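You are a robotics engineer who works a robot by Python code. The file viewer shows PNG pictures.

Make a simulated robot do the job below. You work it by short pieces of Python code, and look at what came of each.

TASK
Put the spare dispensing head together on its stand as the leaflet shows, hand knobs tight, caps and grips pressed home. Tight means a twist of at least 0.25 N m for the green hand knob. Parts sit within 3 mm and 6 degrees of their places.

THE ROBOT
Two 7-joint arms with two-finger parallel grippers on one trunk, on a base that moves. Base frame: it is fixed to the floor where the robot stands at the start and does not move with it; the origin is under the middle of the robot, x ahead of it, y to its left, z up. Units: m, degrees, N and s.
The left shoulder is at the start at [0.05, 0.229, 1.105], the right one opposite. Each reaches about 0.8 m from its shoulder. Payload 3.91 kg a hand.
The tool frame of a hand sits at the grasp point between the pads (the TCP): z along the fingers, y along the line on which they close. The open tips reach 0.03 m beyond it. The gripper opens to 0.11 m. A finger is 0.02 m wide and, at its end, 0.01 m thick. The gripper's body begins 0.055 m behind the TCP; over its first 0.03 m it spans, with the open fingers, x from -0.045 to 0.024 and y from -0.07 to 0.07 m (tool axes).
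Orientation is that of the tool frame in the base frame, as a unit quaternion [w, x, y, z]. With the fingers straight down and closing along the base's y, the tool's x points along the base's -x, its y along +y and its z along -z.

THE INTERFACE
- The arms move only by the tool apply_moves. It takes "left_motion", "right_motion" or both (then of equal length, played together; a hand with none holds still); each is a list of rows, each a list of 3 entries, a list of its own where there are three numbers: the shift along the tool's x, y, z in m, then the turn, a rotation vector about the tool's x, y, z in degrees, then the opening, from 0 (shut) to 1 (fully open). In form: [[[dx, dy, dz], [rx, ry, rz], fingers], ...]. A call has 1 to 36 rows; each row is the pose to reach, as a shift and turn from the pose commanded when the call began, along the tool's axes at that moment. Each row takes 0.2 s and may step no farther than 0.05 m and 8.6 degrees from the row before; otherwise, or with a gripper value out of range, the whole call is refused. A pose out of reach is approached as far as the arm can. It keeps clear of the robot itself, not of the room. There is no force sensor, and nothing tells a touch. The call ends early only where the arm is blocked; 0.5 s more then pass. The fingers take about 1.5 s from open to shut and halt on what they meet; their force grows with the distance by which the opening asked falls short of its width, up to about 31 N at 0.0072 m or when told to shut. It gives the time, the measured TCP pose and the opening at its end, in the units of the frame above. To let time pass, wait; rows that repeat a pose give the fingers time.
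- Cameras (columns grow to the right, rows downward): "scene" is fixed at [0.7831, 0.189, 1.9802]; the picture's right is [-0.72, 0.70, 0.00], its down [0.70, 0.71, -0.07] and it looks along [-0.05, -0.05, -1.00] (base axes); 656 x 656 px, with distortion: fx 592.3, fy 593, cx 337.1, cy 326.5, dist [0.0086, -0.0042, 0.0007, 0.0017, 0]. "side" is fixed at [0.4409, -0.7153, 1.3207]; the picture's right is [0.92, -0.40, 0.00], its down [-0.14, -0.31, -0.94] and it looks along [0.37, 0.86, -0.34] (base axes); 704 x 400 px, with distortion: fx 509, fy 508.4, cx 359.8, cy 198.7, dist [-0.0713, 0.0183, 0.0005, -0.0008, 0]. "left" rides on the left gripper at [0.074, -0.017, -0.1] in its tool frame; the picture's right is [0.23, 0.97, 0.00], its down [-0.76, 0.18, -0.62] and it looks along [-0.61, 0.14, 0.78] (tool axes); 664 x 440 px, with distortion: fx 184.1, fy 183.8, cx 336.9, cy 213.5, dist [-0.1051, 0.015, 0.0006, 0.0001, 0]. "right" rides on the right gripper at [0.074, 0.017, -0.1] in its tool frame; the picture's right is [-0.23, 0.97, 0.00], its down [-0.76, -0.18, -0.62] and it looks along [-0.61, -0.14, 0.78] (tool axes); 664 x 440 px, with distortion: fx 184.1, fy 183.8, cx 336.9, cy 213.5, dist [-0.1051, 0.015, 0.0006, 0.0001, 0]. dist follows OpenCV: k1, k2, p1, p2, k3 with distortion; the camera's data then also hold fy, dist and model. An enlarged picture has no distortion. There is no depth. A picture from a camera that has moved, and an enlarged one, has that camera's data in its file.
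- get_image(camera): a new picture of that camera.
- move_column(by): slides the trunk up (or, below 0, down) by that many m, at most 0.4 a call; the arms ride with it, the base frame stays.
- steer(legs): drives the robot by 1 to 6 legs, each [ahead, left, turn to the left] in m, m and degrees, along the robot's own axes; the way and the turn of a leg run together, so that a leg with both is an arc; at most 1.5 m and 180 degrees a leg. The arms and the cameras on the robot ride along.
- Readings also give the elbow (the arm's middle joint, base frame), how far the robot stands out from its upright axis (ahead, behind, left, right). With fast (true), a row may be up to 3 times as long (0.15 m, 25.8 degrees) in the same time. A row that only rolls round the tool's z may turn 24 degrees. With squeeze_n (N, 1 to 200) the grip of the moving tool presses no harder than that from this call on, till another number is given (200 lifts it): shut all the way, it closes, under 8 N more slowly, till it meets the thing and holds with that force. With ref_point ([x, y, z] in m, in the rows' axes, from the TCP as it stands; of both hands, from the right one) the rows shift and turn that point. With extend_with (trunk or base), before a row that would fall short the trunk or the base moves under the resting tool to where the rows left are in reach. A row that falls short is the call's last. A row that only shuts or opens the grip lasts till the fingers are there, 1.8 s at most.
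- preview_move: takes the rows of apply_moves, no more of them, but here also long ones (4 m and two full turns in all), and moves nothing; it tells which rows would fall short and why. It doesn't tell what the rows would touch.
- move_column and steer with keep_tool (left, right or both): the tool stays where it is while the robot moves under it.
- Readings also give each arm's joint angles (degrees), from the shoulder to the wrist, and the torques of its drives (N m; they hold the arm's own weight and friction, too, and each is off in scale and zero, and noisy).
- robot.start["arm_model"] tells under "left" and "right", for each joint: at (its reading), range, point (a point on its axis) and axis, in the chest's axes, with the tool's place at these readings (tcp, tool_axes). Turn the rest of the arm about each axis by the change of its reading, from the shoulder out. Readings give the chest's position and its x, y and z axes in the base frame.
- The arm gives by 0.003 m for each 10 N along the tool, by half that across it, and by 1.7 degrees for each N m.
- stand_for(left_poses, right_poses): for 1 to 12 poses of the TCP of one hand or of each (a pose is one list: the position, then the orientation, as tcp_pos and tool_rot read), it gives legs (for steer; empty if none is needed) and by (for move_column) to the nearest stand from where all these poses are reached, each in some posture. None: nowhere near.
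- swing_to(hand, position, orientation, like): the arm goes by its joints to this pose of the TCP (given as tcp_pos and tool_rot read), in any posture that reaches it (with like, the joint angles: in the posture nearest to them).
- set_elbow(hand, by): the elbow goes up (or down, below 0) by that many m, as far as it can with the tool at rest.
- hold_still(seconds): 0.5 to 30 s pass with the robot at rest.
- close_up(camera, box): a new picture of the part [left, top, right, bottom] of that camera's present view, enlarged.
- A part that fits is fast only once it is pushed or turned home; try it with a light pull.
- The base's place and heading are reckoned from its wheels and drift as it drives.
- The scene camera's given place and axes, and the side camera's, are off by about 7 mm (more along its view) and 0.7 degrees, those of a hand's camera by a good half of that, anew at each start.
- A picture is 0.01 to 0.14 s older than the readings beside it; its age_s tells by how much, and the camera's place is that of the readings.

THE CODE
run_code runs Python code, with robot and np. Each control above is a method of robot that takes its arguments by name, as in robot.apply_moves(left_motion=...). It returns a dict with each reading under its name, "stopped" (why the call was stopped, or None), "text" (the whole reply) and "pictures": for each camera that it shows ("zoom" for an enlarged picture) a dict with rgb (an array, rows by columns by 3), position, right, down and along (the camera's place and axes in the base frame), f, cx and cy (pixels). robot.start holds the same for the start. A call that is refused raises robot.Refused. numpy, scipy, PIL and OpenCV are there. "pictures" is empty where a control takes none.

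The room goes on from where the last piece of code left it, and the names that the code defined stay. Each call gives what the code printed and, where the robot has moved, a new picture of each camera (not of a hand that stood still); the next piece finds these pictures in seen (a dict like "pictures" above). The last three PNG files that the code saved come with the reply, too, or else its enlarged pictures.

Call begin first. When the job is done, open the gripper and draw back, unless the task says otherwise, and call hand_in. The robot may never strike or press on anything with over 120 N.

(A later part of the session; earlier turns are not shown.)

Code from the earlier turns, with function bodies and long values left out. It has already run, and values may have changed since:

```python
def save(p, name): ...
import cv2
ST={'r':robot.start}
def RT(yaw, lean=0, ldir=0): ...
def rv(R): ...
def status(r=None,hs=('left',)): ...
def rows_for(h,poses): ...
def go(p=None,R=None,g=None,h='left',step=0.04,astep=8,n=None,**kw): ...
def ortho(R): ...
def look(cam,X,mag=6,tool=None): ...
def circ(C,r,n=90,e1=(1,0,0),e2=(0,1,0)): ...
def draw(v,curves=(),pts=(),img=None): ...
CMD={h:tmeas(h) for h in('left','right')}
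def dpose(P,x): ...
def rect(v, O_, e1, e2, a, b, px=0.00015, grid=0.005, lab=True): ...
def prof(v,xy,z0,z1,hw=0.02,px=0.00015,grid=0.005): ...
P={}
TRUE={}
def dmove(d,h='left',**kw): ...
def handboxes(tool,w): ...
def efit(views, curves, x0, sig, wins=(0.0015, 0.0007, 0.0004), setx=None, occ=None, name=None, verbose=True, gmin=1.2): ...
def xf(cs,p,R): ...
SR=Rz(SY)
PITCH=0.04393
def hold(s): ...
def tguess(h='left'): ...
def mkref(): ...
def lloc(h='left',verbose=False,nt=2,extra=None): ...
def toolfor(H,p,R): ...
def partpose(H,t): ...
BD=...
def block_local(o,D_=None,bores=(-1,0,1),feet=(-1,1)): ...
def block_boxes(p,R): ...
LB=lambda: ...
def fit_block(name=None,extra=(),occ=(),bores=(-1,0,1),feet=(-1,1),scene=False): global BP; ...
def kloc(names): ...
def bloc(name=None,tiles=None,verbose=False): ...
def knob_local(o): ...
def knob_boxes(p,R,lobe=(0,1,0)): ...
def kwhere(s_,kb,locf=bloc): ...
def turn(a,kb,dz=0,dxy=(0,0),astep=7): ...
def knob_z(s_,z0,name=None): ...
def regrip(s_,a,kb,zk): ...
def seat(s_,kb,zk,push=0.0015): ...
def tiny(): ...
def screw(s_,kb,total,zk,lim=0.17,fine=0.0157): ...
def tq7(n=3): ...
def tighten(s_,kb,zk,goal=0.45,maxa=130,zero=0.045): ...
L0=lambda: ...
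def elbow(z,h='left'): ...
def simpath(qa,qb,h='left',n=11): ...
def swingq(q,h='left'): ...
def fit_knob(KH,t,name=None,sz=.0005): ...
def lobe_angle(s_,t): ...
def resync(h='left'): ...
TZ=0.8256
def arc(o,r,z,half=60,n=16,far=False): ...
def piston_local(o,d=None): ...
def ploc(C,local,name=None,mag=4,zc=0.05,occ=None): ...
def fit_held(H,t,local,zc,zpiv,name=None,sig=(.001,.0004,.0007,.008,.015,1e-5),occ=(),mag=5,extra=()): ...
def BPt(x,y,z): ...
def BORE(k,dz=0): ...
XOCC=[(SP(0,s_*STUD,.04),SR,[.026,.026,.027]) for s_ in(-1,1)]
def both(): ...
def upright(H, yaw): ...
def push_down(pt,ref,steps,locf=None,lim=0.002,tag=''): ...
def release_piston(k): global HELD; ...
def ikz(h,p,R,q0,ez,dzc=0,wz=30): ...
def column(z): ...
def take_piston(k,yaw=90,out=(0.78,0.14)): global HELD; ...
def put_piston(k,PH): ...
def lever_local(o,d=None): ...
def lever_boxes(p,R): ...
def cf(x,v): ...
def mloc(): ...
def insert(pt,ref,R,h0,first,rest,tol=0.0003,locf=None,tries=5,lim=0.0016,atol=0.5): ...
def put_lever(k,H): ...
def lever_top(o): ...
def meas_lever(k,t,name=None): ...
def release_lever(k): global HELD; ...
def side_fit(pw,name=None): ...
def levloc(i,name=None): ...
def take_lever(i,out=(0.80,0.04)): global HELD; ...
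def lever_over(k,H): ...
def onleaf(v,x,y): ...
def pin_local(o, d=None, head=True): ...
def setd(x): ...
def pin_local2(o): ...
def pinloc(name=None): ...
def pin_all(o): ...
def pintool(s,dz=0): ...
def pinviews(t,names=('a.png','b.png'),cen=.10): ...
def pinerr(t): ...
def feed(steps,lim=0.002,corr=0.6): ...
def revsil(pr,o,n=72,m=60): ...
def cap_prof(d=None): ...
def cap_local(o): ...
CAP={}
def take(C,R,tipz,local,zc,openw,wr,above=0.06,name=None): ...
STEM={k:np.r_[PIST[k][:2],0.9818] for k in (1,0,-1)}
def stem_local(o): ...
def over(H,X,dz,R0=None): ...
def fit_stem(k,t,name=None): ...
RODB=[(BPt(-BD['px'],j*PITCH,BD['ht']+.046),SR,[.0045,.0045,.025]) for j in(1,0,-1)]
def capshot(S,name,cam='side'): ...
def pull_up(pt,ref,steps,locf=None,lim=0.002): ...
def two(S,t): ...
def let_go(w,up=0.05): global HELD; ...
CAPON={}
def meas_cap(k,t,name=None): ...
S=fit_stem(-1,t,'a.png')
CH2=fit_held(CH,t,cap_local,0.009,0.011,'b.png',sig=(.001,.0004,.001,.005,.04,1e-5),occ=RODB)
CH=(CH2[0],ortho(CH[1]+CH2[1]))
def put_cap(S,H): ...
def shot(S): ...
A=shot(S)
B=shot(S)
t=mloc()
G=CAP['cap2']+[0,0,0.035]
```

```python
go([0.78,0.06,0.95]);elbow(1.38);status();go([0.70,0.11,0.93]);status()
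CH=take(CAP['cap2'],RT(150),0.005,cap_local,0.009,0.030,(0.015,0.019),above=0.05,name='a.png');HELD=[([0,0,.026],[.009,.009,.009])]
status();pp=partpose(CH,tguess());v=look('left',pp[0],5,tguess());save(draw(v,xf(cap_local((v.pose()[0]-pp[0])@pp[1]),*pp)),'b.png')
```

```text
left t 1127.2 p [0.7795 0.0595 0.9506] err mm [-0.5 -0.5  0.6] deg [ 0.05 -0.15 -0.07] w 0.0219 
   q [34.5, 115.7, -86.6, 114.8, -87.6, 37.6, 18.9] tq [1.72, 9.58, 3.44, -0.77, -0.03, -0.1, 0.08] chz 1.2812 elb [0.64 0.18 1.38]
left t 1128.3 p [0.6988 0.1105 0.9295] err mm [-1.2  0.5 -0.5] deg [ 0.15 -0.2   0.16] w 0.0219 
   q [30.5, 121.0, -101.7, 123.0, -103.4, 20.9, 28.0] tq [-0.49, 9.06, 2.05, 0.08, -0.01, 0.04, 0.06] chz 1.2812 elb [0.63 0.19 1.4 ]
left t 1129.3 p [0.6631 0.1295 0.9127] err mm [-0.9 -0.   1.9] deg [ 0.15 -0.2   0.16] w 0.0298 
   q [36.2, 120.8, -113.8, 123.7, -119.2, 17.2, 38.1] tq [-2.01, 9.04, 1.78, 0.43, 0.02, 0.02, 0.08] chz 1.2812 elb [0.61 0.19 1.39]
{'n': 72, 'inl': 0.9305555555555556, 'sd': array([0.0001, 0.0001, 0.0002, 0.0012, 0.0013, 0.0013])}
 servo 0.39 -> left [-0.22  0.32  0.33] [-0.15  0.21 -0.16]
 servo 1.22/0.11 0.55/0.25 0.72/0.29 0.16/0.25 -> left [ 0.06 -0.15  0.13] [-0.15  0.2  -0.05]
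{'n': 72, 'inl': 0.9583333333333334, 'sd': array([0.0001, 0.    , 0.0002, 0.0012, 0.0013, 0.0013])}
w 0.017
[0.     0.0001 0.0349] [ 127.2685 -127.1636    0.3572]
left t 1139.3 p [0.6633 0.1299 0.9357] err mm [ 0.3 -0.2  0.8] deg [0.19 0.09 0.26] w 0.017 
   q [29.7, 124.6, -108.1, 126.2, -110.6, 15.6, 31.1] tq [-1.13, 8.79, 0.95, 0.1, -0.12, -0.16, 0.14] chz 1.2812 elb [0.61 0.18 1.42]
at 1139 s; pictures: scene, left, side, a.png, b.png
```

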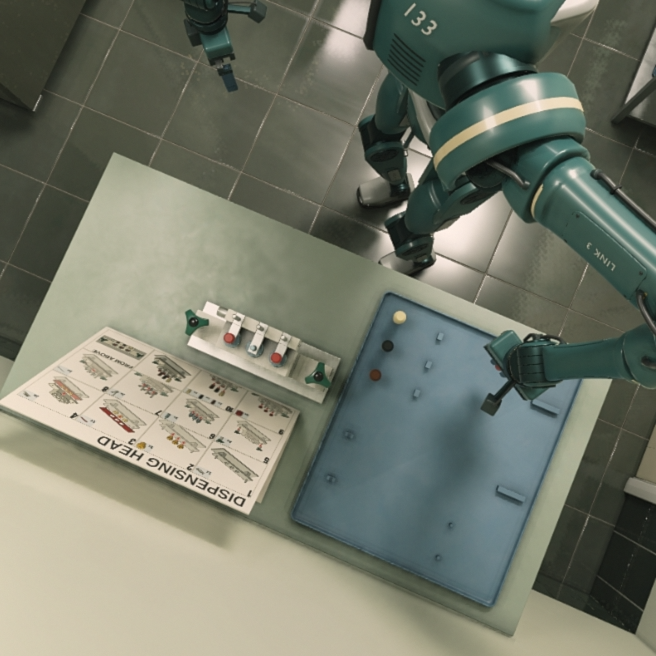

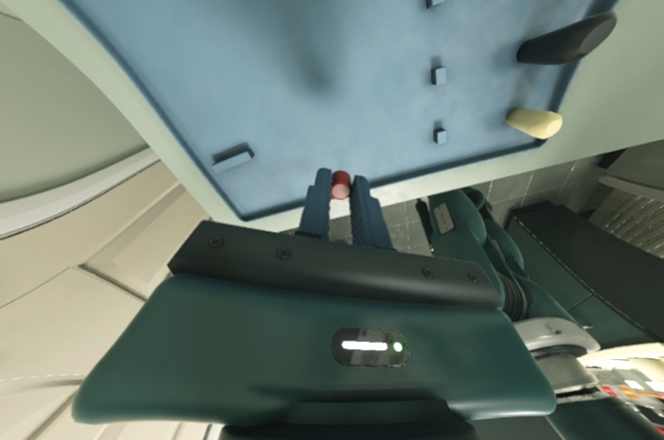

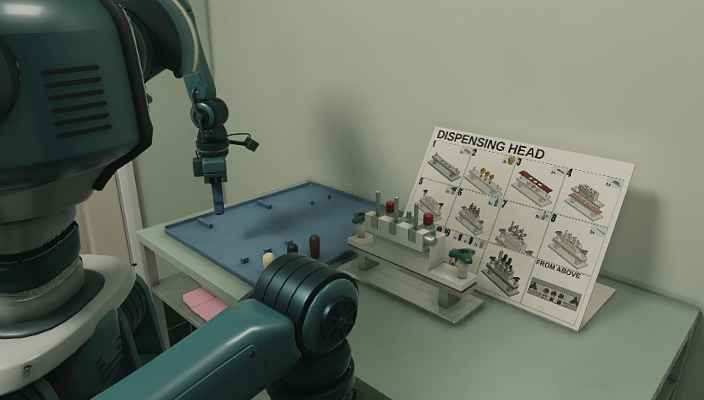

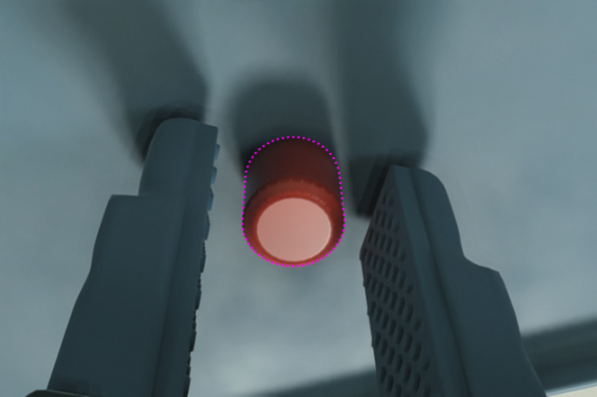

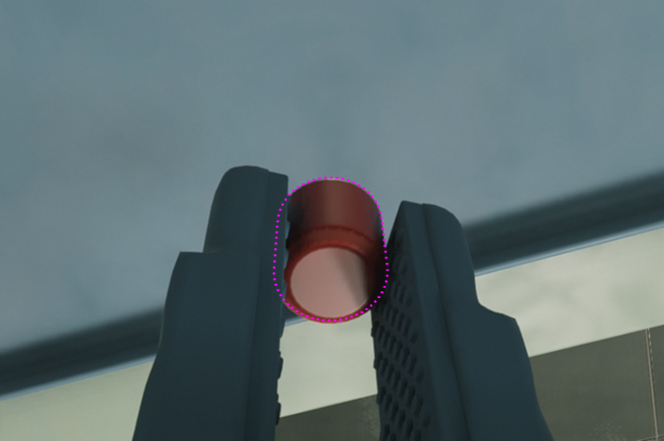

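```python
go([0.80,0.05,0.98]);elbow(1.27);go([0.817,-0.03,1.09],RT(90));elbow(1.27);status()
t=over(CH,STEM[0],0.024);S=fit_stem(0,t,'a.png');print(S)
CH2=fit_held(CH,t,cap_local,0.009,0.011,'b.png',sig=(.001,.0004,.001,.005,.02,1e-5),occ=RODB);print(np.round(rv(SR.T@partpose(CH2,t)[1]),2),CH2[0],CH[0])
```

```text
left t 1146.1 p [ 0.8176 -0.0317  1.0922] err mm [ 0.6 -1.7  2.2] deg [ 0.03  0.16 -0.07] w 0.017 
   q [95.7, 110.2, -93.9, 116.4, -91.0, 92.3, -33.7] tq [2.73, -0.92, 5.84, -0.02, -0.04, -0.02, 0.11] chz 1.2793 elb [0.63 0.2  1.27]
 servo 0.93 -> left [ 0.2  -0.9   0.48] [ 0.13 -0.22  0.24]
left t 1149.9 p [ 0.8145 -0.2863  1.0384] err mm [-1.6 -0.1 -2.3] deg [-0.22  0.29 -0.13] w 0.017 
   q [85.6, 64.7, -93.9, 99.0, -93.1, 82.4, -4.8] tq [11.18, 0.97, 6.53, 0.34, -0.06, -0.12, 0.09] chz 1.2826 elb [0.77 0.01 1.27]
efit n 49 inl 0.90 x [-0.   -0.08  0.03] sd [0.03 0.04 0.05]
[ 0.8162 -0.2864  0.9818]
efit n 61 inl 0.84 x [ -0.22  -0.08   0.2    2.15 -13.26   0.  ] sd [0.06 0.06 0.05 4.42 6.22 0.01]
[ 0.55  0.14 -0.2 ] [-0.0003  0.0001  0.0351] [0.     0.0001 0.0349]
at 1150 s; pictures: scene, left, side, a.png, b.png
```

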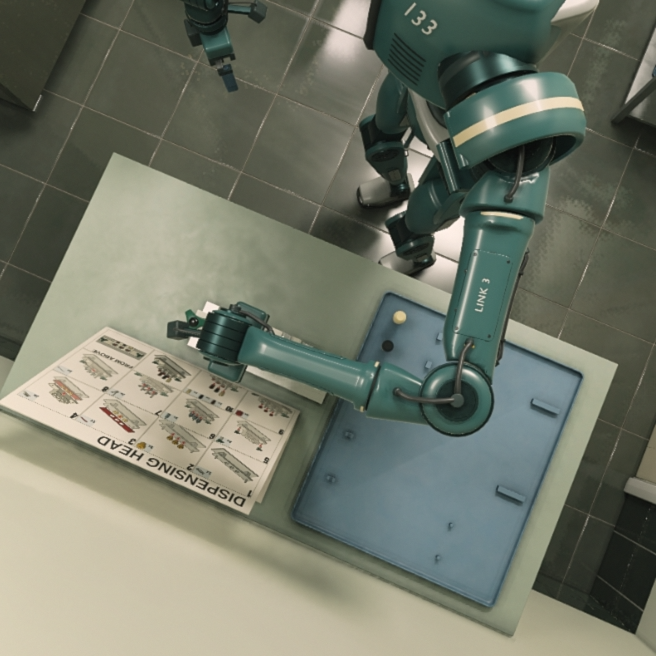

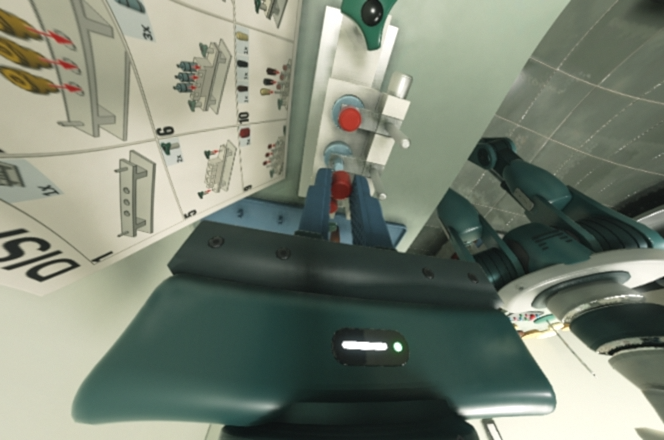

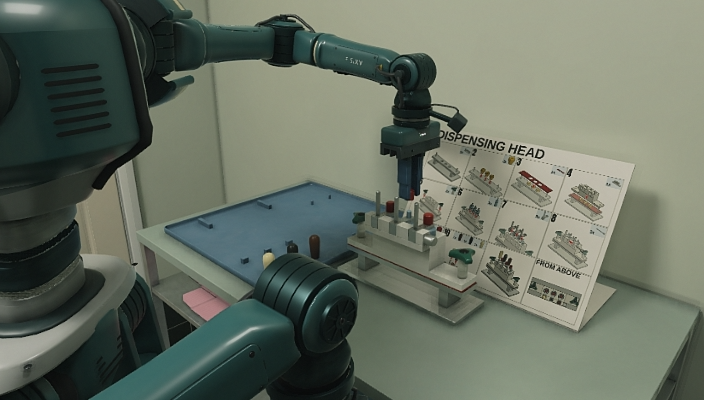

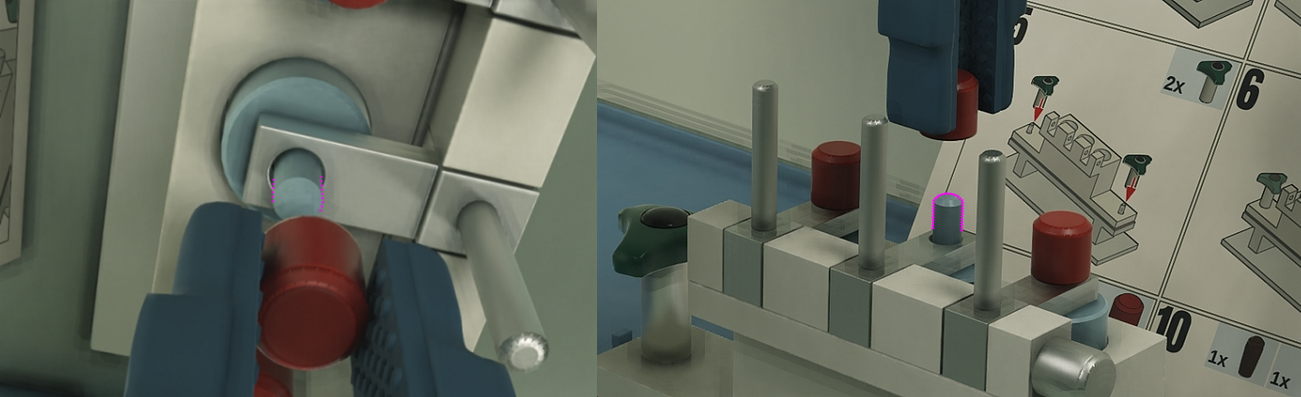

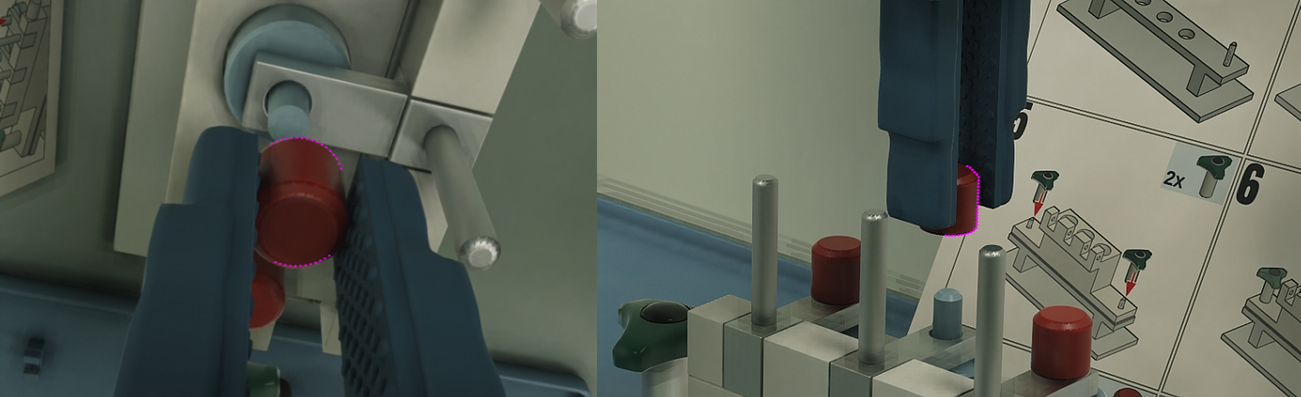

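```python
CH=((CH2[0]+CH[0])/2,CH[1]);STEM[0]=S
t=put_cap(S,CH);A=shot(S);print('back');t=pull_up(CH[0],S,[-.002,-.002,-.0015]);B=shot(S)
save(np.hstack([A,B,np.clip(128+3*(A.astype(int)-B),0,255).astype(np.uint8)]),'a.png')
```

```text
servo 0.50 0.63 0.30 -> left [-0.2  -0.22  0.33] [ 0.23 -0.28  0.19]
  at [0.19 0.23 1.67] lag 0.0 tq [10.89, 1.68, 6.37, 0.3, -0.01, -0.1] w 0.017
  at [0.32 0.33 0.24] lag 0.6 tq [10.98, 0.75, 6.17, 0.36, -0.15, -0.13] w 0.017
  at [ 0.37  0.32 -2.06] lag 0.3 tq [11.19, 0.77, 6.12, 0.22, -0.11, -0.13] w 0.017
  at [ 0.34  0.38 -4.24] lag 0.1 tq [11.1, 1.07, 6.47, 0.23, -0.08, -0.11] w 0.017
  at [ 0.33  0.36 -4.24] lag 0.0 tq [11.1, 1.07, 6.47, 0.23, -0.08, -0.11] w 0.017
  at [ 0.29  0.46 -8.12] lag -0.9 tq [11.13, 1.26, 6.06, 0.28, -0.12, -0.1] w 0.017
  at [  0.31   0.39 -10.54] lag -0.3 tq [11.12, 1.08, 6.23, 0.2, -0.13, -0.12] w 0.017
  at [  0.35   0.32 -12.24] lag -0.0 tq [10.93, 1.07, 6.3, 0.34, -0.09, -0.1] w 0.017
  at [  0.35   0.25 -13.28] lag 0.5 tq [10.95, 1.15, 6.23, 0.16, -0.1, -0.13] w 0.017
press
  at [  0.37   0.24 -13.29] lag 0.0 tq [10.95, 1.15, 6.23, 0.16, -0.1, -0.13] w 0.017
  at [ -0.23   0.05 -13.59] lag 1.7 tq [10.05, 0.69, 5.08, 0.31, 0.07, -0.25] w 0.017
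  at [ -0.13  -0.08 -13.6 ] lag 3.7 tq [7.95, 0.37, 4.15, 0.09, -0.1, -0.54] w 0.017
  at [ -0.04  -0.13 -13.61] lag 5.7 tq [6.47, 0.09, 3.12, 0.19, -0.08, -0.71] w 0.017
  at [ -0.05  -0.25 -13.64] lag 6.6 tq [5.74, 0.0, 2.8, 0.06, -0.15, -0.92] w 0.017
  at [ -0.03  -0.31 -13.65] lag 7.6 tq [5.18, -0.46, 2.12, -0.03, -0.15, -0.99] w 0.017
 resisting
pull
 at [  0.01  -0.29 -13.62] true-cmd 2.3 tq [9.05, 1.17, 4.46, 0.56, 0.0, -0.41] w 0.017
 at [ -0.    -0.25 -13.32] true-cmd -0.9 tq [10.6, 1.72, 5.62, 0.74, 0.0, -0.19] w 0.017
 at [  0.05  -0.24 -13.24] true-cmd -1.8 tq [11.68, 1.83, 6.17, 0.65, 0.08, 0.05] w 0.017
 at [ -0.09   0.04 -13.01] true-cmd -2.6 tq [12.44, 1.9, 6.96, 0.75, -0.05, 0.0] w 0.017
 at [ -0.1    0.01 -12.21] true-cmd -2.8 tq [12.31, 2.16, 7.02, 0.62, -0.08, 0.04] w 0.017
back
 at [  0.19  -0.02 -13.21] true-cmd -1.8 tq [11.48, 0.9, 6.5, 0.31, -0.07, -0.05] w 0.017
 at [  0.04  -0.18 -13.27] true-cmd 0.2 tq [9.66, 0.91, 5.52, 0.25, -0.13, -0.27] w 0.017
 at [  0.08  -0.3  -13.3 ] true-cmd 1.7 tq [8.64, 0.72, 4.82, 0.13, -0.13, -0.34] w 0.017
at 1163 s; pictures: scene, left, side, a.png
```

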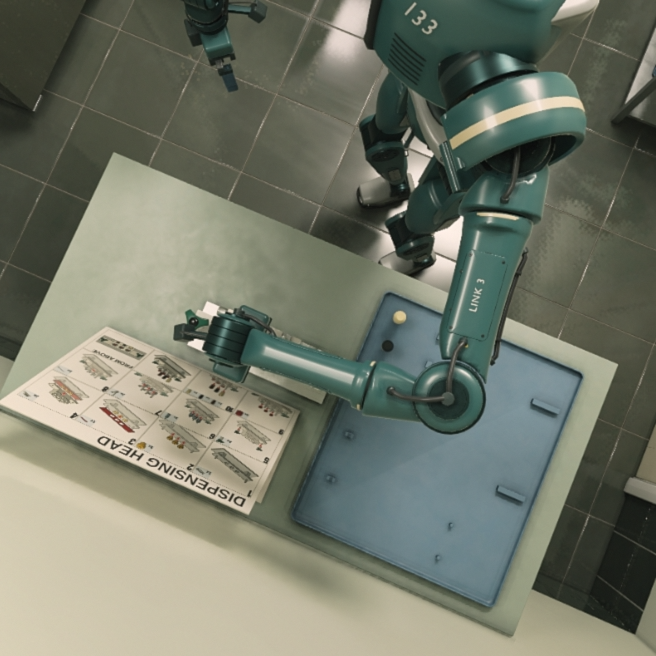

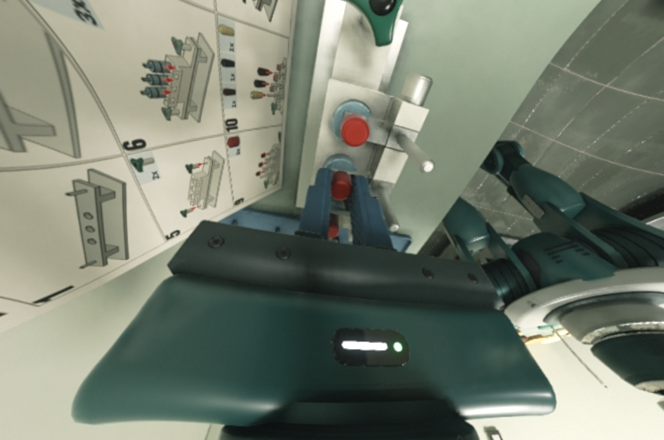

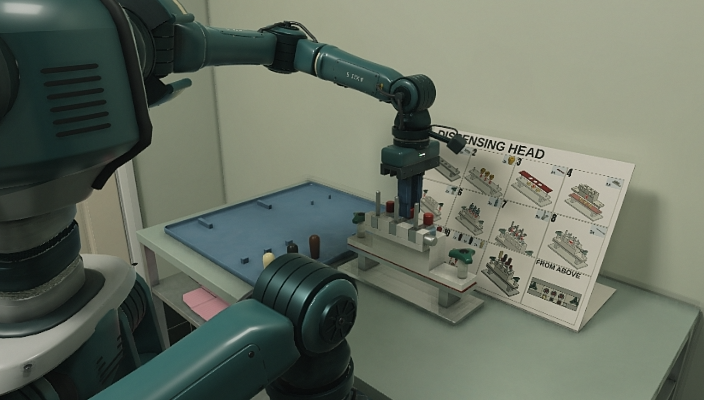

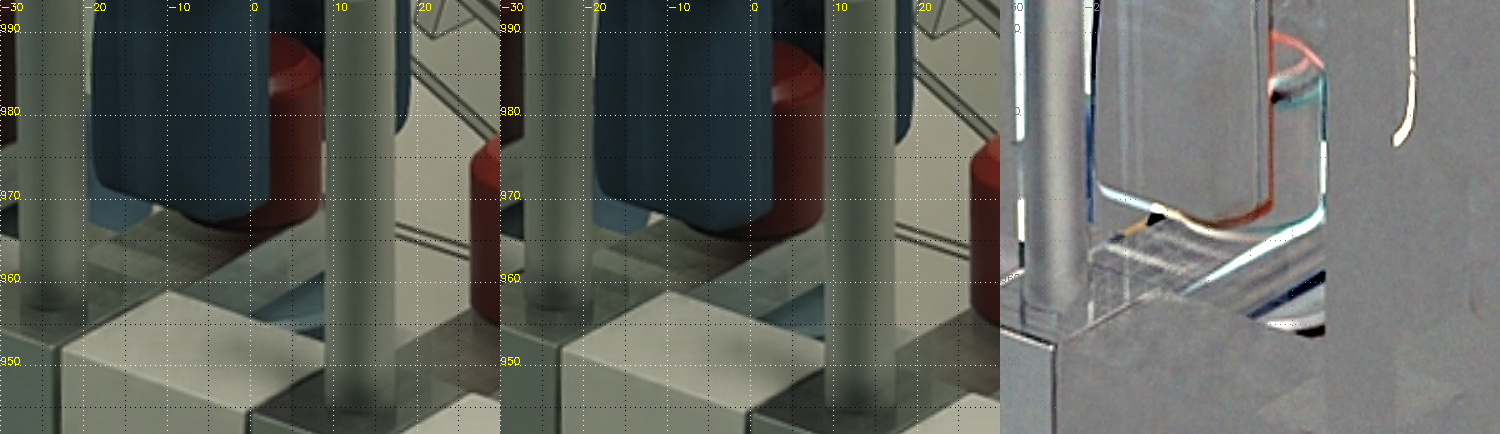

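```python
dmove([0,0,0.0015],check=False);let_go(0.022,0.085);t=mloc();meas_cap(0,t,'b.png');XOCC.append((CAPON[0]+[0,0,.009],SR,[.009,.009,.009]))
ims=[]
c=P['brown'];v=look('side',c-[0,0,.025]);a=prof(v,c,0.815,0.885,0.018,0.0001)
go([0.82,-0.03,1.09]);go([0.84,0.06,1.05],RT(180))
for n in ['cream','black','brown']:
    c=P[n];v=look('scene',c);ims.append(rect(v,[c[0],c[1],0.8756],[1,0,0],[0,1,0],(-.018,.018),(-.0175,.0175),0.00015)[:233,:240])
b=np.vstack(ims);save(np.hstack([a[:699],b[:699]]),'a.png')
```

```text
efit n 121 inl 0.72 x [-0.15  0.21  0.79] sd [0.02 0.03 0.03]
cap 0 [-0.26 -0.42 20.66]
at 1172 s; pictures: scene, left, side, b.png, a.png
```

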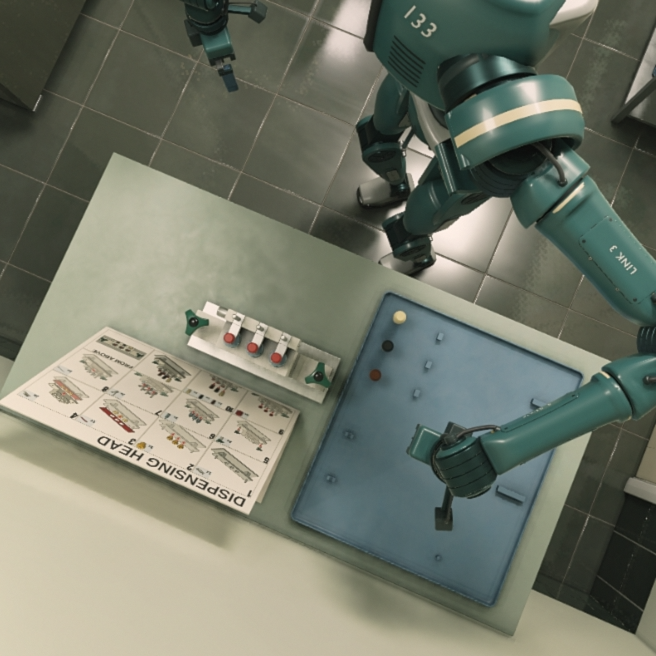

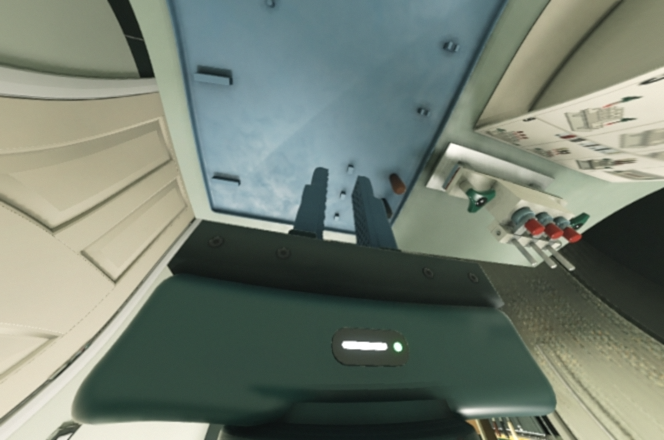

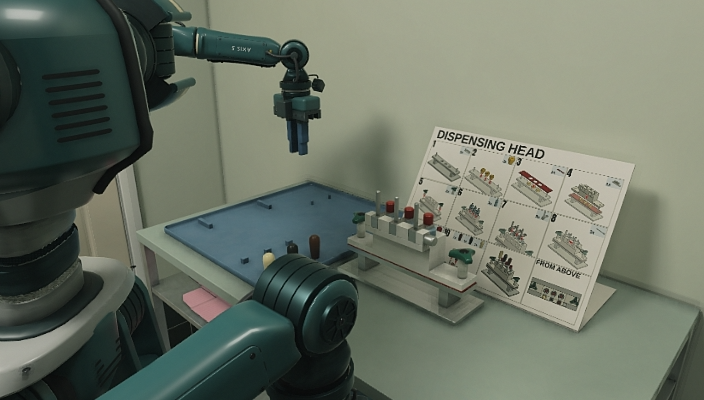

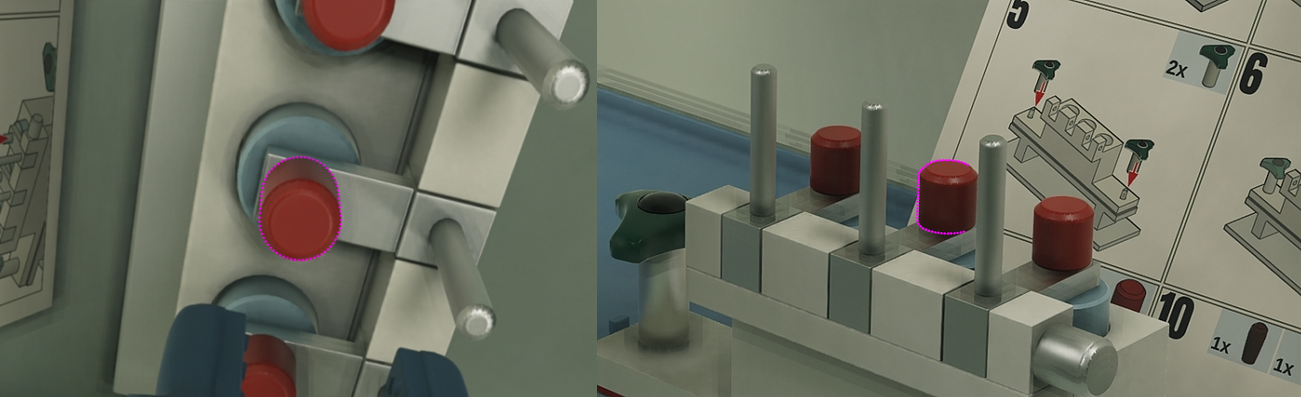

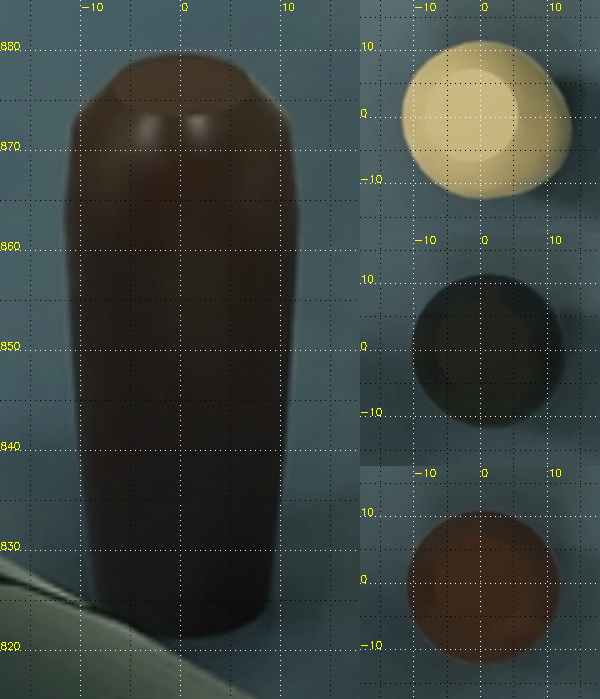

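```python
GPR=[(0.0085,0),(0.0087,0.0005),(0.0117,0.0375),(0.0110,0.046),(0.0069,0.0505)]
def grip_local(o): return revsil(GPR,o,96)
GRP={}
c=np.r_[P['brown'][:2],TZ+0.0002];vs=[look('scene',c+[0,0,.03]),look('side',c+[0,0,.025])]
def gp(x): return [(0.0085+x[3],0),(0.0087+x[3],0.0005),(0.0117+x[4],0.0375),(0.0110+x[5],0.046),(0.0069+x[6],0.0505+x[7])]
x=efit(vs,lambda x,v:[l+c+x[:3] for l in revsil(gp(x),v.pose()[0]-c,96)],np.zeros(8),[.002,.002,.0003]+[.0004]*5,wins=(.001,.0005,.0004),name='a.png');GRP['brown']=c+x[:3];GPR=gp(x);print(GPR)
for n in ['black','cream']:
    c=np.r_[P[n][:2],GRP['brown'][2]];vs=[look('scene',c+[0,0,.03])];L=grip_local(vs[0].pose()[0]-c)
    x=efit(vs,lambda x,v:[l+c+x for l in L],np.zeros(3),[.002,.002,1e-5]);GRP[n]=c+x
print(GRP)
go([0.78,-0.04,0.99],RT(180))
GH=take(GRP['brown'],RT(180),0.025,grip_local,0.03,0.036,(0.020,0.025),above=0.05,name='b.png');HELD=[([0,0,.03],[.012,.012,.026])]
status();pp=partpose(GH,tguess());v=look('left',pp[0]+[0,0,.025],5,tguess());save(draw(v,xf(grip_local((v.pose()[0]-pp[0])@pp[1]),*pp)),'c.png')
```

```text
efit n 192 inl 0.84 x [ 0.1   0.02 -0.07  0.58 -0.13 -0.03 -0.08  0.34] sd [0.02 0.02 0.05 0.05 0.01 0.   0.14 0.1 ]
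[(np.float64(0.009078877528832036), 0), (np.float64(0.009278877528832035), 0.0005), (np.float64(0.01156901698603008), 0.0375), (np.float64(0.010971116261608004), 0.046), (np.float64(0.006816934935601198), np.float64(0.05083859911589863))]
efit n 96 inl 0.77 x [ 0.29  0.53 -0.  ] sd [0.02 0.02 0.01]
efit n 96 inl 0.49 x [-1.34  0.24 -0.  ] sd [0.02 0.03 0.01]
{'brown': array([ 0.7699, -0.0696,  0.8257]), 'black': array([ 0.71  , -0.0705,  0.8257]), 'cream': array([ 0.6501, -0.0714,  0.8257])}
left t 1174.1 p [ 0.7682 -0.0696  0.9285] err mm [-1.7  0.  -2.2] deg [ 0.09 -0.13 -0.01] w 0.036 
   q [78.8, 99.1, -113.0, 119.0, -106.6, 59.8, 74.2] tq [3.89, 2.65, 4.82, 1.48, -0.04, 0.0, 0.1] chz 1.2763 elb [0.68 0.17 1.27]
{'n': 96, 'inl': 0.7708333333333334, 'sd': array([0.0002, 0.0001, 0.0002, 0.0009, 0.0011, 0.0013])}
 servo 0.37 -> left [-0.12  0.35 -0.45] [-0.09  0.15  0.13]
 servo 1.38/0.22 0.56/0.20 0.78/0.19 0.48/0.20 -> left [-0.06 -0.48  0.1 ] [0.04 0.15 0.13]
{'n': 96, 'inl': 0.71875, 'sd': array([0.0001, 0.    , 0.0002, 0.001 , 0.0012, 0.0013])}
w 0.0222
[-0.0002  0.0001  0.0549] [-127.0407  127.3236   -0.1142]
left t 1183.5 p [ 0.7704 -0.0696  0.9577] err mm [ 0.9 -1.4  2.7] deg [-0.02 -0.11 -0.13] w 0.0222 
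   q [78.7, 102.4, -106.5, 121.8, -103.3, 65.5, 71.9] tq [3.16, 1.87, 4.96, 0.94, -0.07, -0.12, 0.14] chz 1.273 elb [0.67 0.18 1.28]
at 1183 s; pictures: scene, left, side, a.png, b.png, c.png
```

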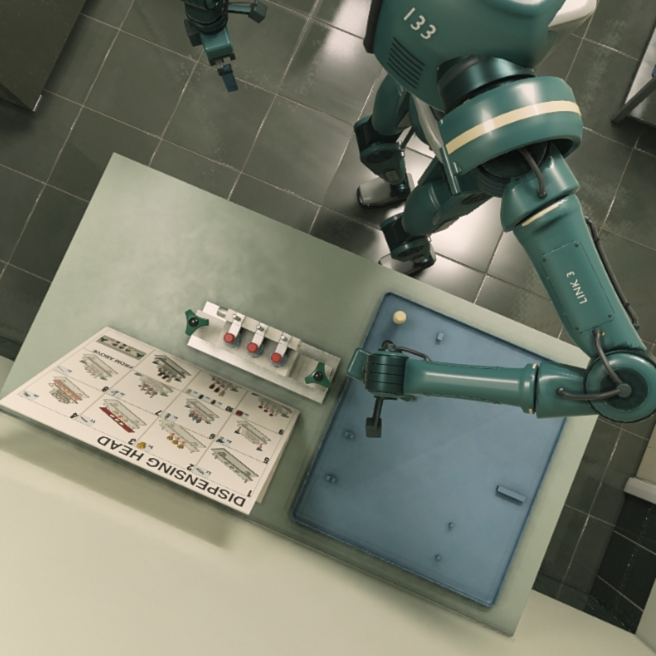

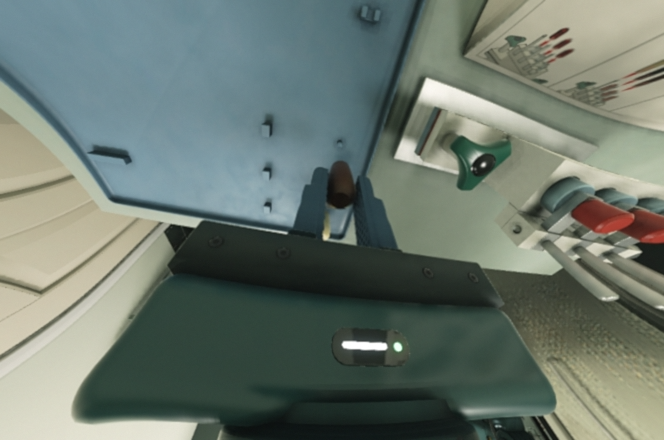

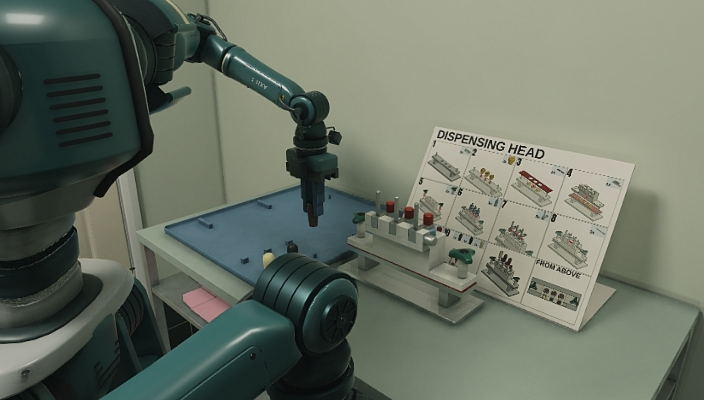

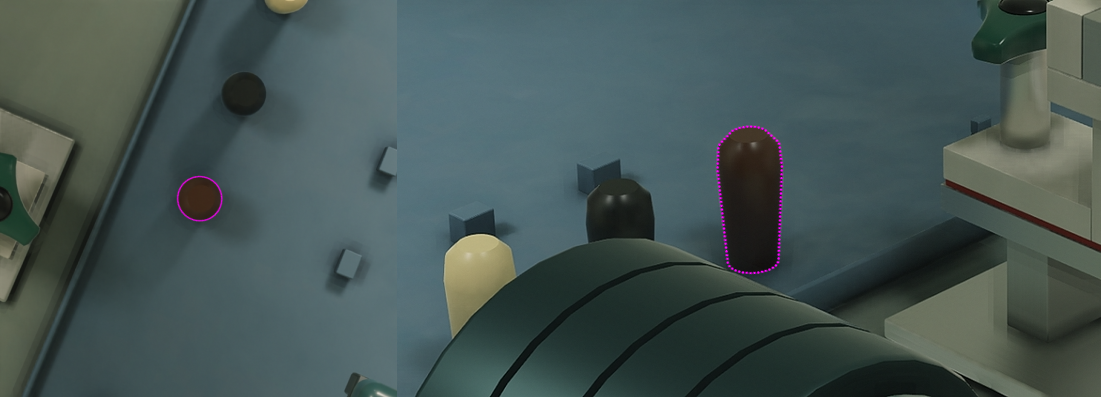

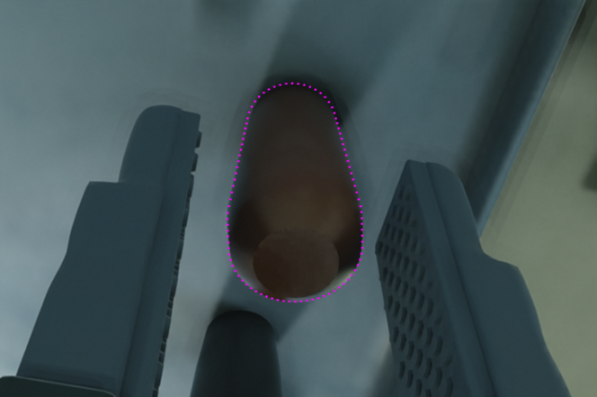

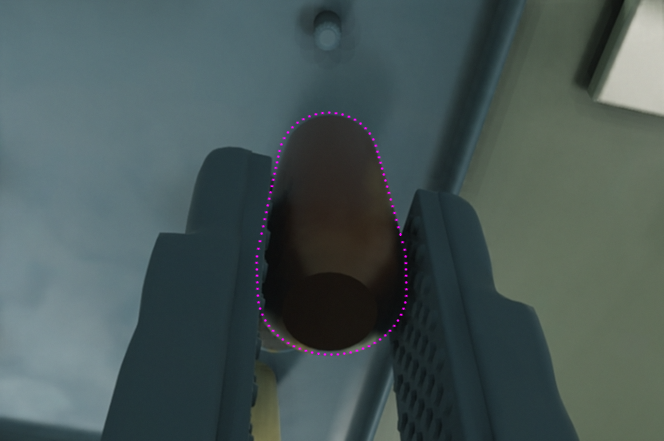

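```python
ROD={k:BPt(-BD['px'],k*PITCH,BD['ht']+0.0695) for k in (1,0,-1)}
def rod_local(o):
    s=revsil([(0.0039,-0.04),(0.0039,-0.0018),(0.0034,-0.0006),(0.0024,0)],o,80)[0];keep=s[:,2]>-0.039
    i=np.where(~keep)[0];s=np.roll(s,-(i[np.argmax(np.diff(np.r_[i,i[0]+80]))]+1),0)[:keep.sum()]
    return [s]
GRB=[]
def fit_rod(k,t,name=None):
    C=ROD[k];vs=[look('left',C-[0,0,.015],6,t),look('side',C)];L={id(v):rod_local(v.pose()[0]-C) for v in vs};w=ST['r']['left_gripper_width']
    B=handboxes(t,w)+[(t[0]+t[1]@np.array(c),t[1],hf) for c,hf in HELD]+GRB
    x=efit(vs,lambda x,v:xf(L[id(v)],*dpose((C,np.eye(3)),x)),np.zeros(6),[.0007,.0007,.0003,.008,.008,1e-5],wins=(.0008,.0005,.0004),occ=lambda x,v:B,name=name);return C+x[:3]
def grip_over(k,H):
    dmove([0.01,0.03,0.03]);go([0.80,-0.03,1.125],RT(90));elbow(1.27)
    X=ROD[k];p,R=toolfor(H,np.r_[X[:2],1.07],SR);go(p,R);t=lloc();CMD['left']=(t[0].copy(),CMD['left'][1]);go(p,R)
    dmove([0,0,X[2]+0.02-1.07],step=0.01);status();t=mloc();S=fit_rod(k,t,'a.png');print(S)
    H2=fit_held(H,t,grip_local,0.02,0.037,'b.png',sig=(.001,.0004,.001,.02,.02,1e-5),occ=RODB+GRB);print(np.round(rv(SR.T@partpose(H2,t)[1]),2),H2[0],H[0]);return S,H2
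S,GH2=grip_over(-1,GH)
```

```text
left t 1191.9 p [ 0.7813 -0.3296  1.0934] err mm [0.3 0.6 1.3] deg [-0.01 -0.01  0.04] w 0.0222 
   q [86.9, 57.9, -83.8, 100.0, -91.0, 93.6, 2.7] tq [12.05, 1.11, 6.37, 0.26, -0.08, -0.12, 0.13] chz 1.2724 elb [ 0.77 -0.03  1.26]
efit n 105 inl 0.82 x [ 0.2  -0.27  0.61 -0.17 -0.47  0.  ] sd [0.04 0.04 0.05 1.93 1.89 0.01]
[ 0.781  -0.3305  1.0178]
efit n 113 inl 0.68 x [ -0.13   0.34   2.14  -3.02 -32.45   0.  ] sd [0.06 0.07 0.04 2.6  2.01 0.01]
[1.79 0.12 0.06] [-0.0015  0.0006  0.057 ] [-0.0002  0.0001  0.0549]
at 1192 s; pictures: scene, left, side, a.png, b.png
```

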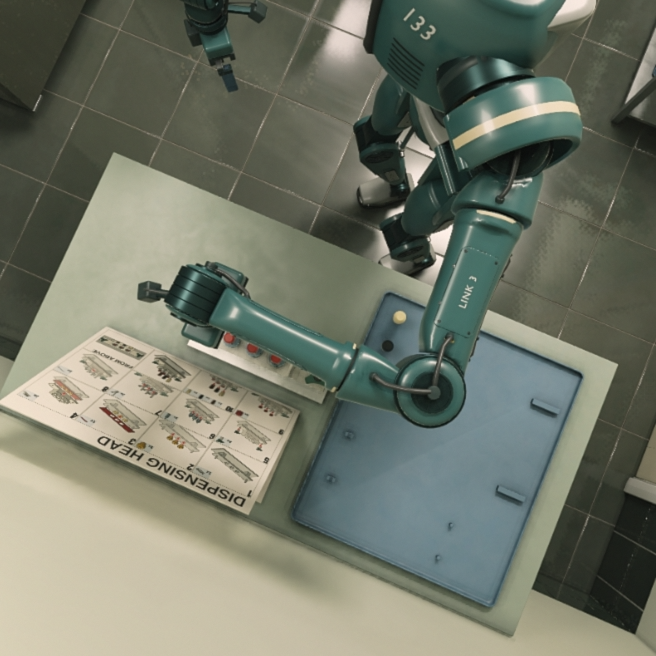

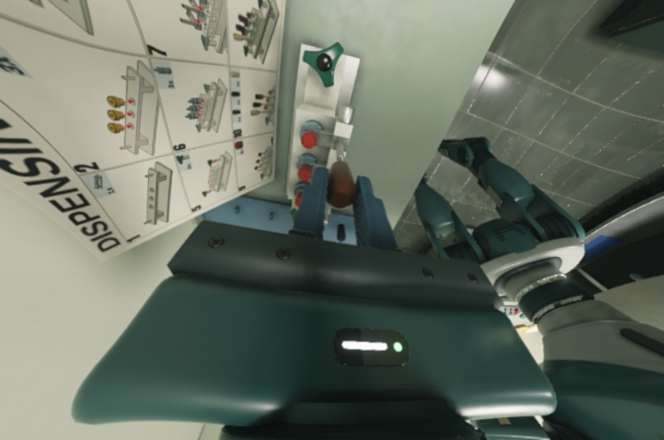

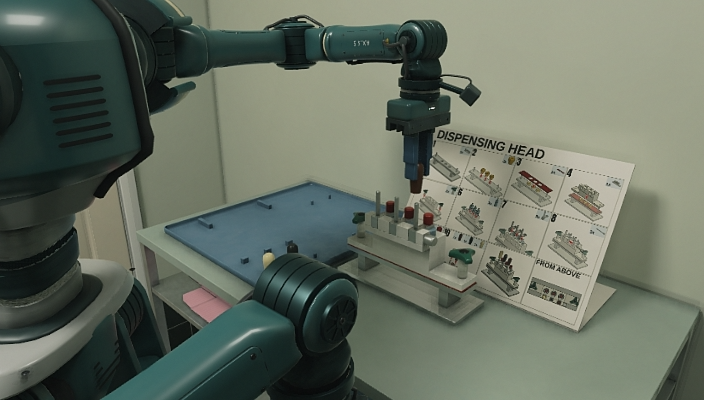

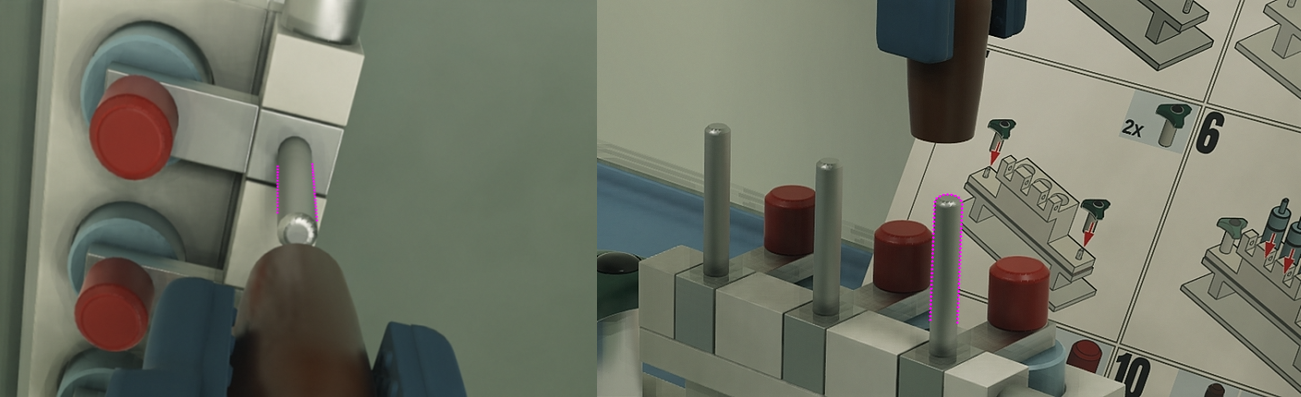

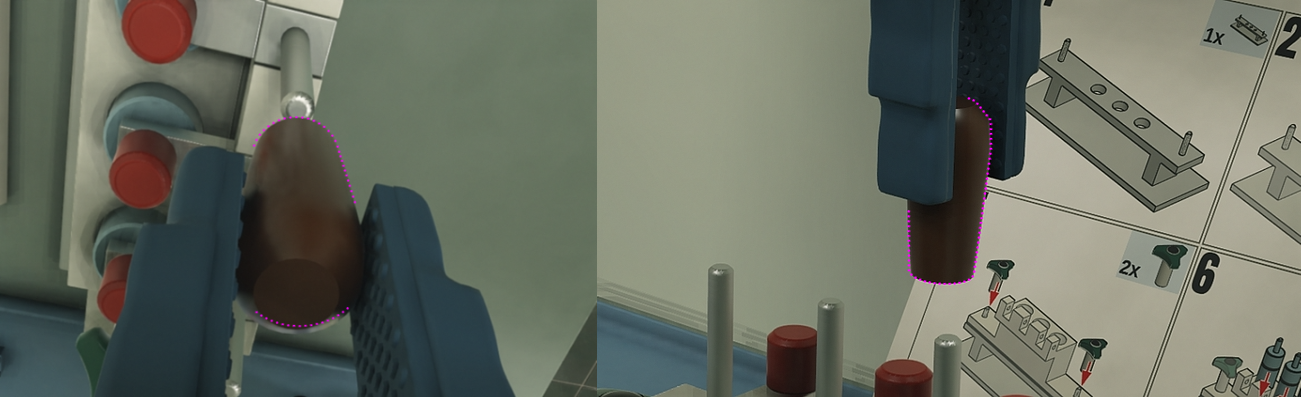

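```python
t=mloc();pp=partpose(GH2,t);print((pp[0]-S)*1e3)
v=look('side',pp[0]+[0,0,.01]);a=prof(v,pp[0],pp[0][2]-0.03,pp[0][2]+0.06,0.02,0.00012)
v=look('left',pp[0]+[0,0,.03],6,t);p1=partpose(GH,t)
b=v.img.copy();b=draw(v,xf(grip_local((v.pose()[0]-pp[0])@pp[1]),*pp)+xf([circ((0,0,GPR[-1][1]),GPR[-1][0],30)],*pp))
save(a,'a.png');save(cv2.resize(np.clip(b*1.6,0,255).astype(np.uint8),None,fx=1.5,fy=1.5),'b.png')
```

```text
[-0.0609  3.4371 18.7877]
at 1192 s; pictures: a.png, b.png
```

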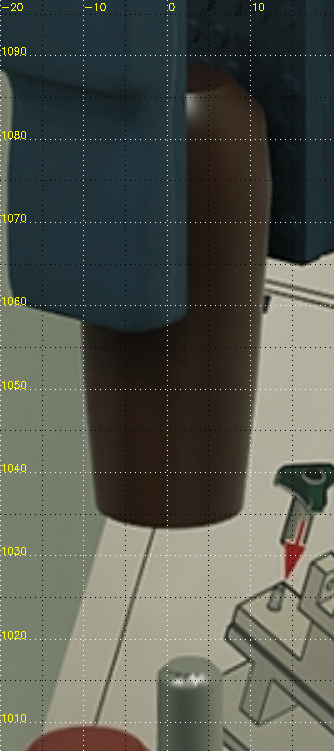

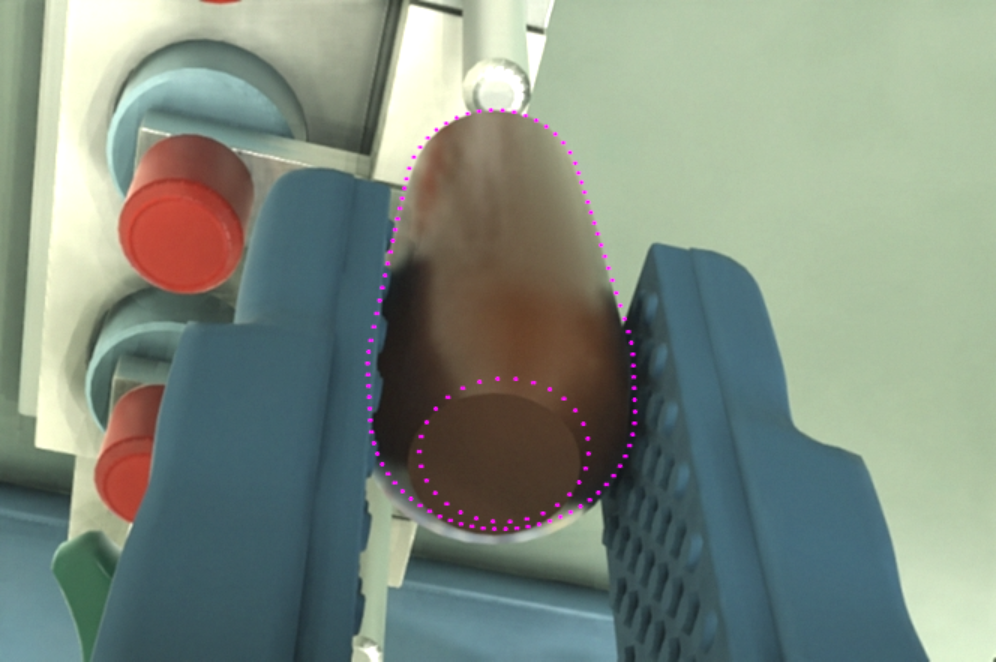

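```python
GPR=[(0.0086,0),(0.0088,0.0005),(0.01158,0.0375),(0.01097,0.046),(0.0069,0.0507)]
def grip_local(o):
    s=revsil(GPR,o,96)[0];steep=o[2]-0.03>0.8*np.hypot(o[0],o[1])
    if not steep or o[2]>0.6: return [s]
    keep=s[:,2]<0.040;i=np.where(~keep)[0];s=np.roll(s,-(i[np.argmax(np.diff(np.r_[i,i[0]+96]))]+1),0)[:keep.sum()]
    return [s,circ((0,0,GPR[-1][1]),GPR[-1][0],30)]
H3=(GH2[0],GH[1])
for i in range(2):
    H3=fit_held(H3,t,grip_local,0.02,0.037,'b.png',sig=(.001,.0006,.001,.02,.02,1e-5),occ=RODB+GRB,mag=6);print(np.round(rv(SR.T@partpose(H3,t)[1]),2),H3[0],H3[0]+H3[1]@[0,0,.0375])
```

```text
efit n 109 inl 0.63 x [  1.14  -0.3    0.17 -12.81 -17.73   0.  ] sd [0.04 0.04 0.04 1.49 1.66 0.01]
[0.93 0.69 0.05] [-0.001   0.0008  0.0571] [-0.0002  0.0003  0.0196]
efit n 112 inl 0.61 x [ 0.02 -0.02 -0.02 -0.63 -1.11  0.  ] sd [0.04 0.04 0.04 1.43 1.64 0.01]
[1.   0.73 0.05] [-0.001   0.0008  0.0571] [-0.0002  0.0003  0.0196]
at 1192 s; pictures: b.png
```

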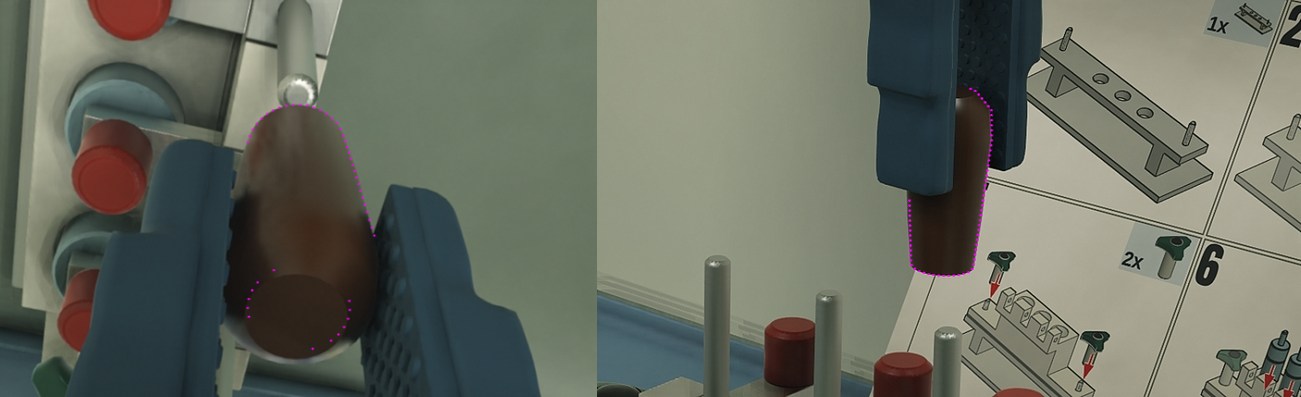

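```python
GH=H3;ROD[-1]=S
R=toolfor(GH,S,SR)[1];go(*toolfor(GH,S+[0,0,0.006],SR),step=0.006)
e,lag=insert(GH[0],S,R,0.002,[.002,.002,.002],[.004,.004,.004,.004,.003,.003,.003,.003,.003,.003,.002,.002,.002,.002],tol=0.0004)
v=look('side',S);save(v.img,'a.png');t=TRUE['left'];pp=partpose(GH,t);v=look('left',pp[0]+[0,0,.02],5,t);save(draw(v,xf(grip_local((v.pose()[0]-pp[0])@pp[1]),*pp)),'b.png')
```

```text
servo 2.51 0.89 0.06 -> left [ 0.06  0.   -0.05] [-0.05 -0.32 -0.08]
  at [-0.06  0.01  2.05] lag 0.0 tq [11.59, 1.16, 6.52, 0.25, -0.05, -0.12] w 0.0222
  at [-0.1   0.13 -0.43] lag -0.5 tq [11.95, 0.84, 6.66, 0.26, -0.12, -0.13] w 0.0222
  at [-0.05  0.01 -2.47] lag -0.5 tq [11.79, 0.63, 6.33, 0.48, -0.13, -0.13] w 0.0222
  at [ 0.14 -0.62 -3.99] lag -0.0 tq [12.07, 1.36, 6.35, 0.73, -0.16, -0.23] w 0.0222
  at [ 0.15 -0.63 -3.99] lag 0.0 tq [12.07, 1.36, 6.35, 0.73, -0.16, -0.23] w 0.0222
  at [ 0.07 -0.45 -8.28] lag -0.3 tq [11.9, 1.27, 6.4, 0.56, -0.16, -0.16] w 0.0222
  at [  0.07  -0.32 -12.18] lag -0.2 tq [11.67, 0.88, 6.54, 0.53, -0.11, -0.16] w 0.0222
  at [  0.21  -0.72 -14.58] lag 1.4 tq [10.67, 1.14, 5.77, 0.46, -0.12, -0.3] w 0.0222
  at [  0.05  -0.81 -14.44] lag 5.6 tq [8.26, -0.1, 2.66, 0.49, -0.21, -0.4] w 0.0222
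 resisting
at 1198 s; pictures: scene, left, side, a.png, b.png
```

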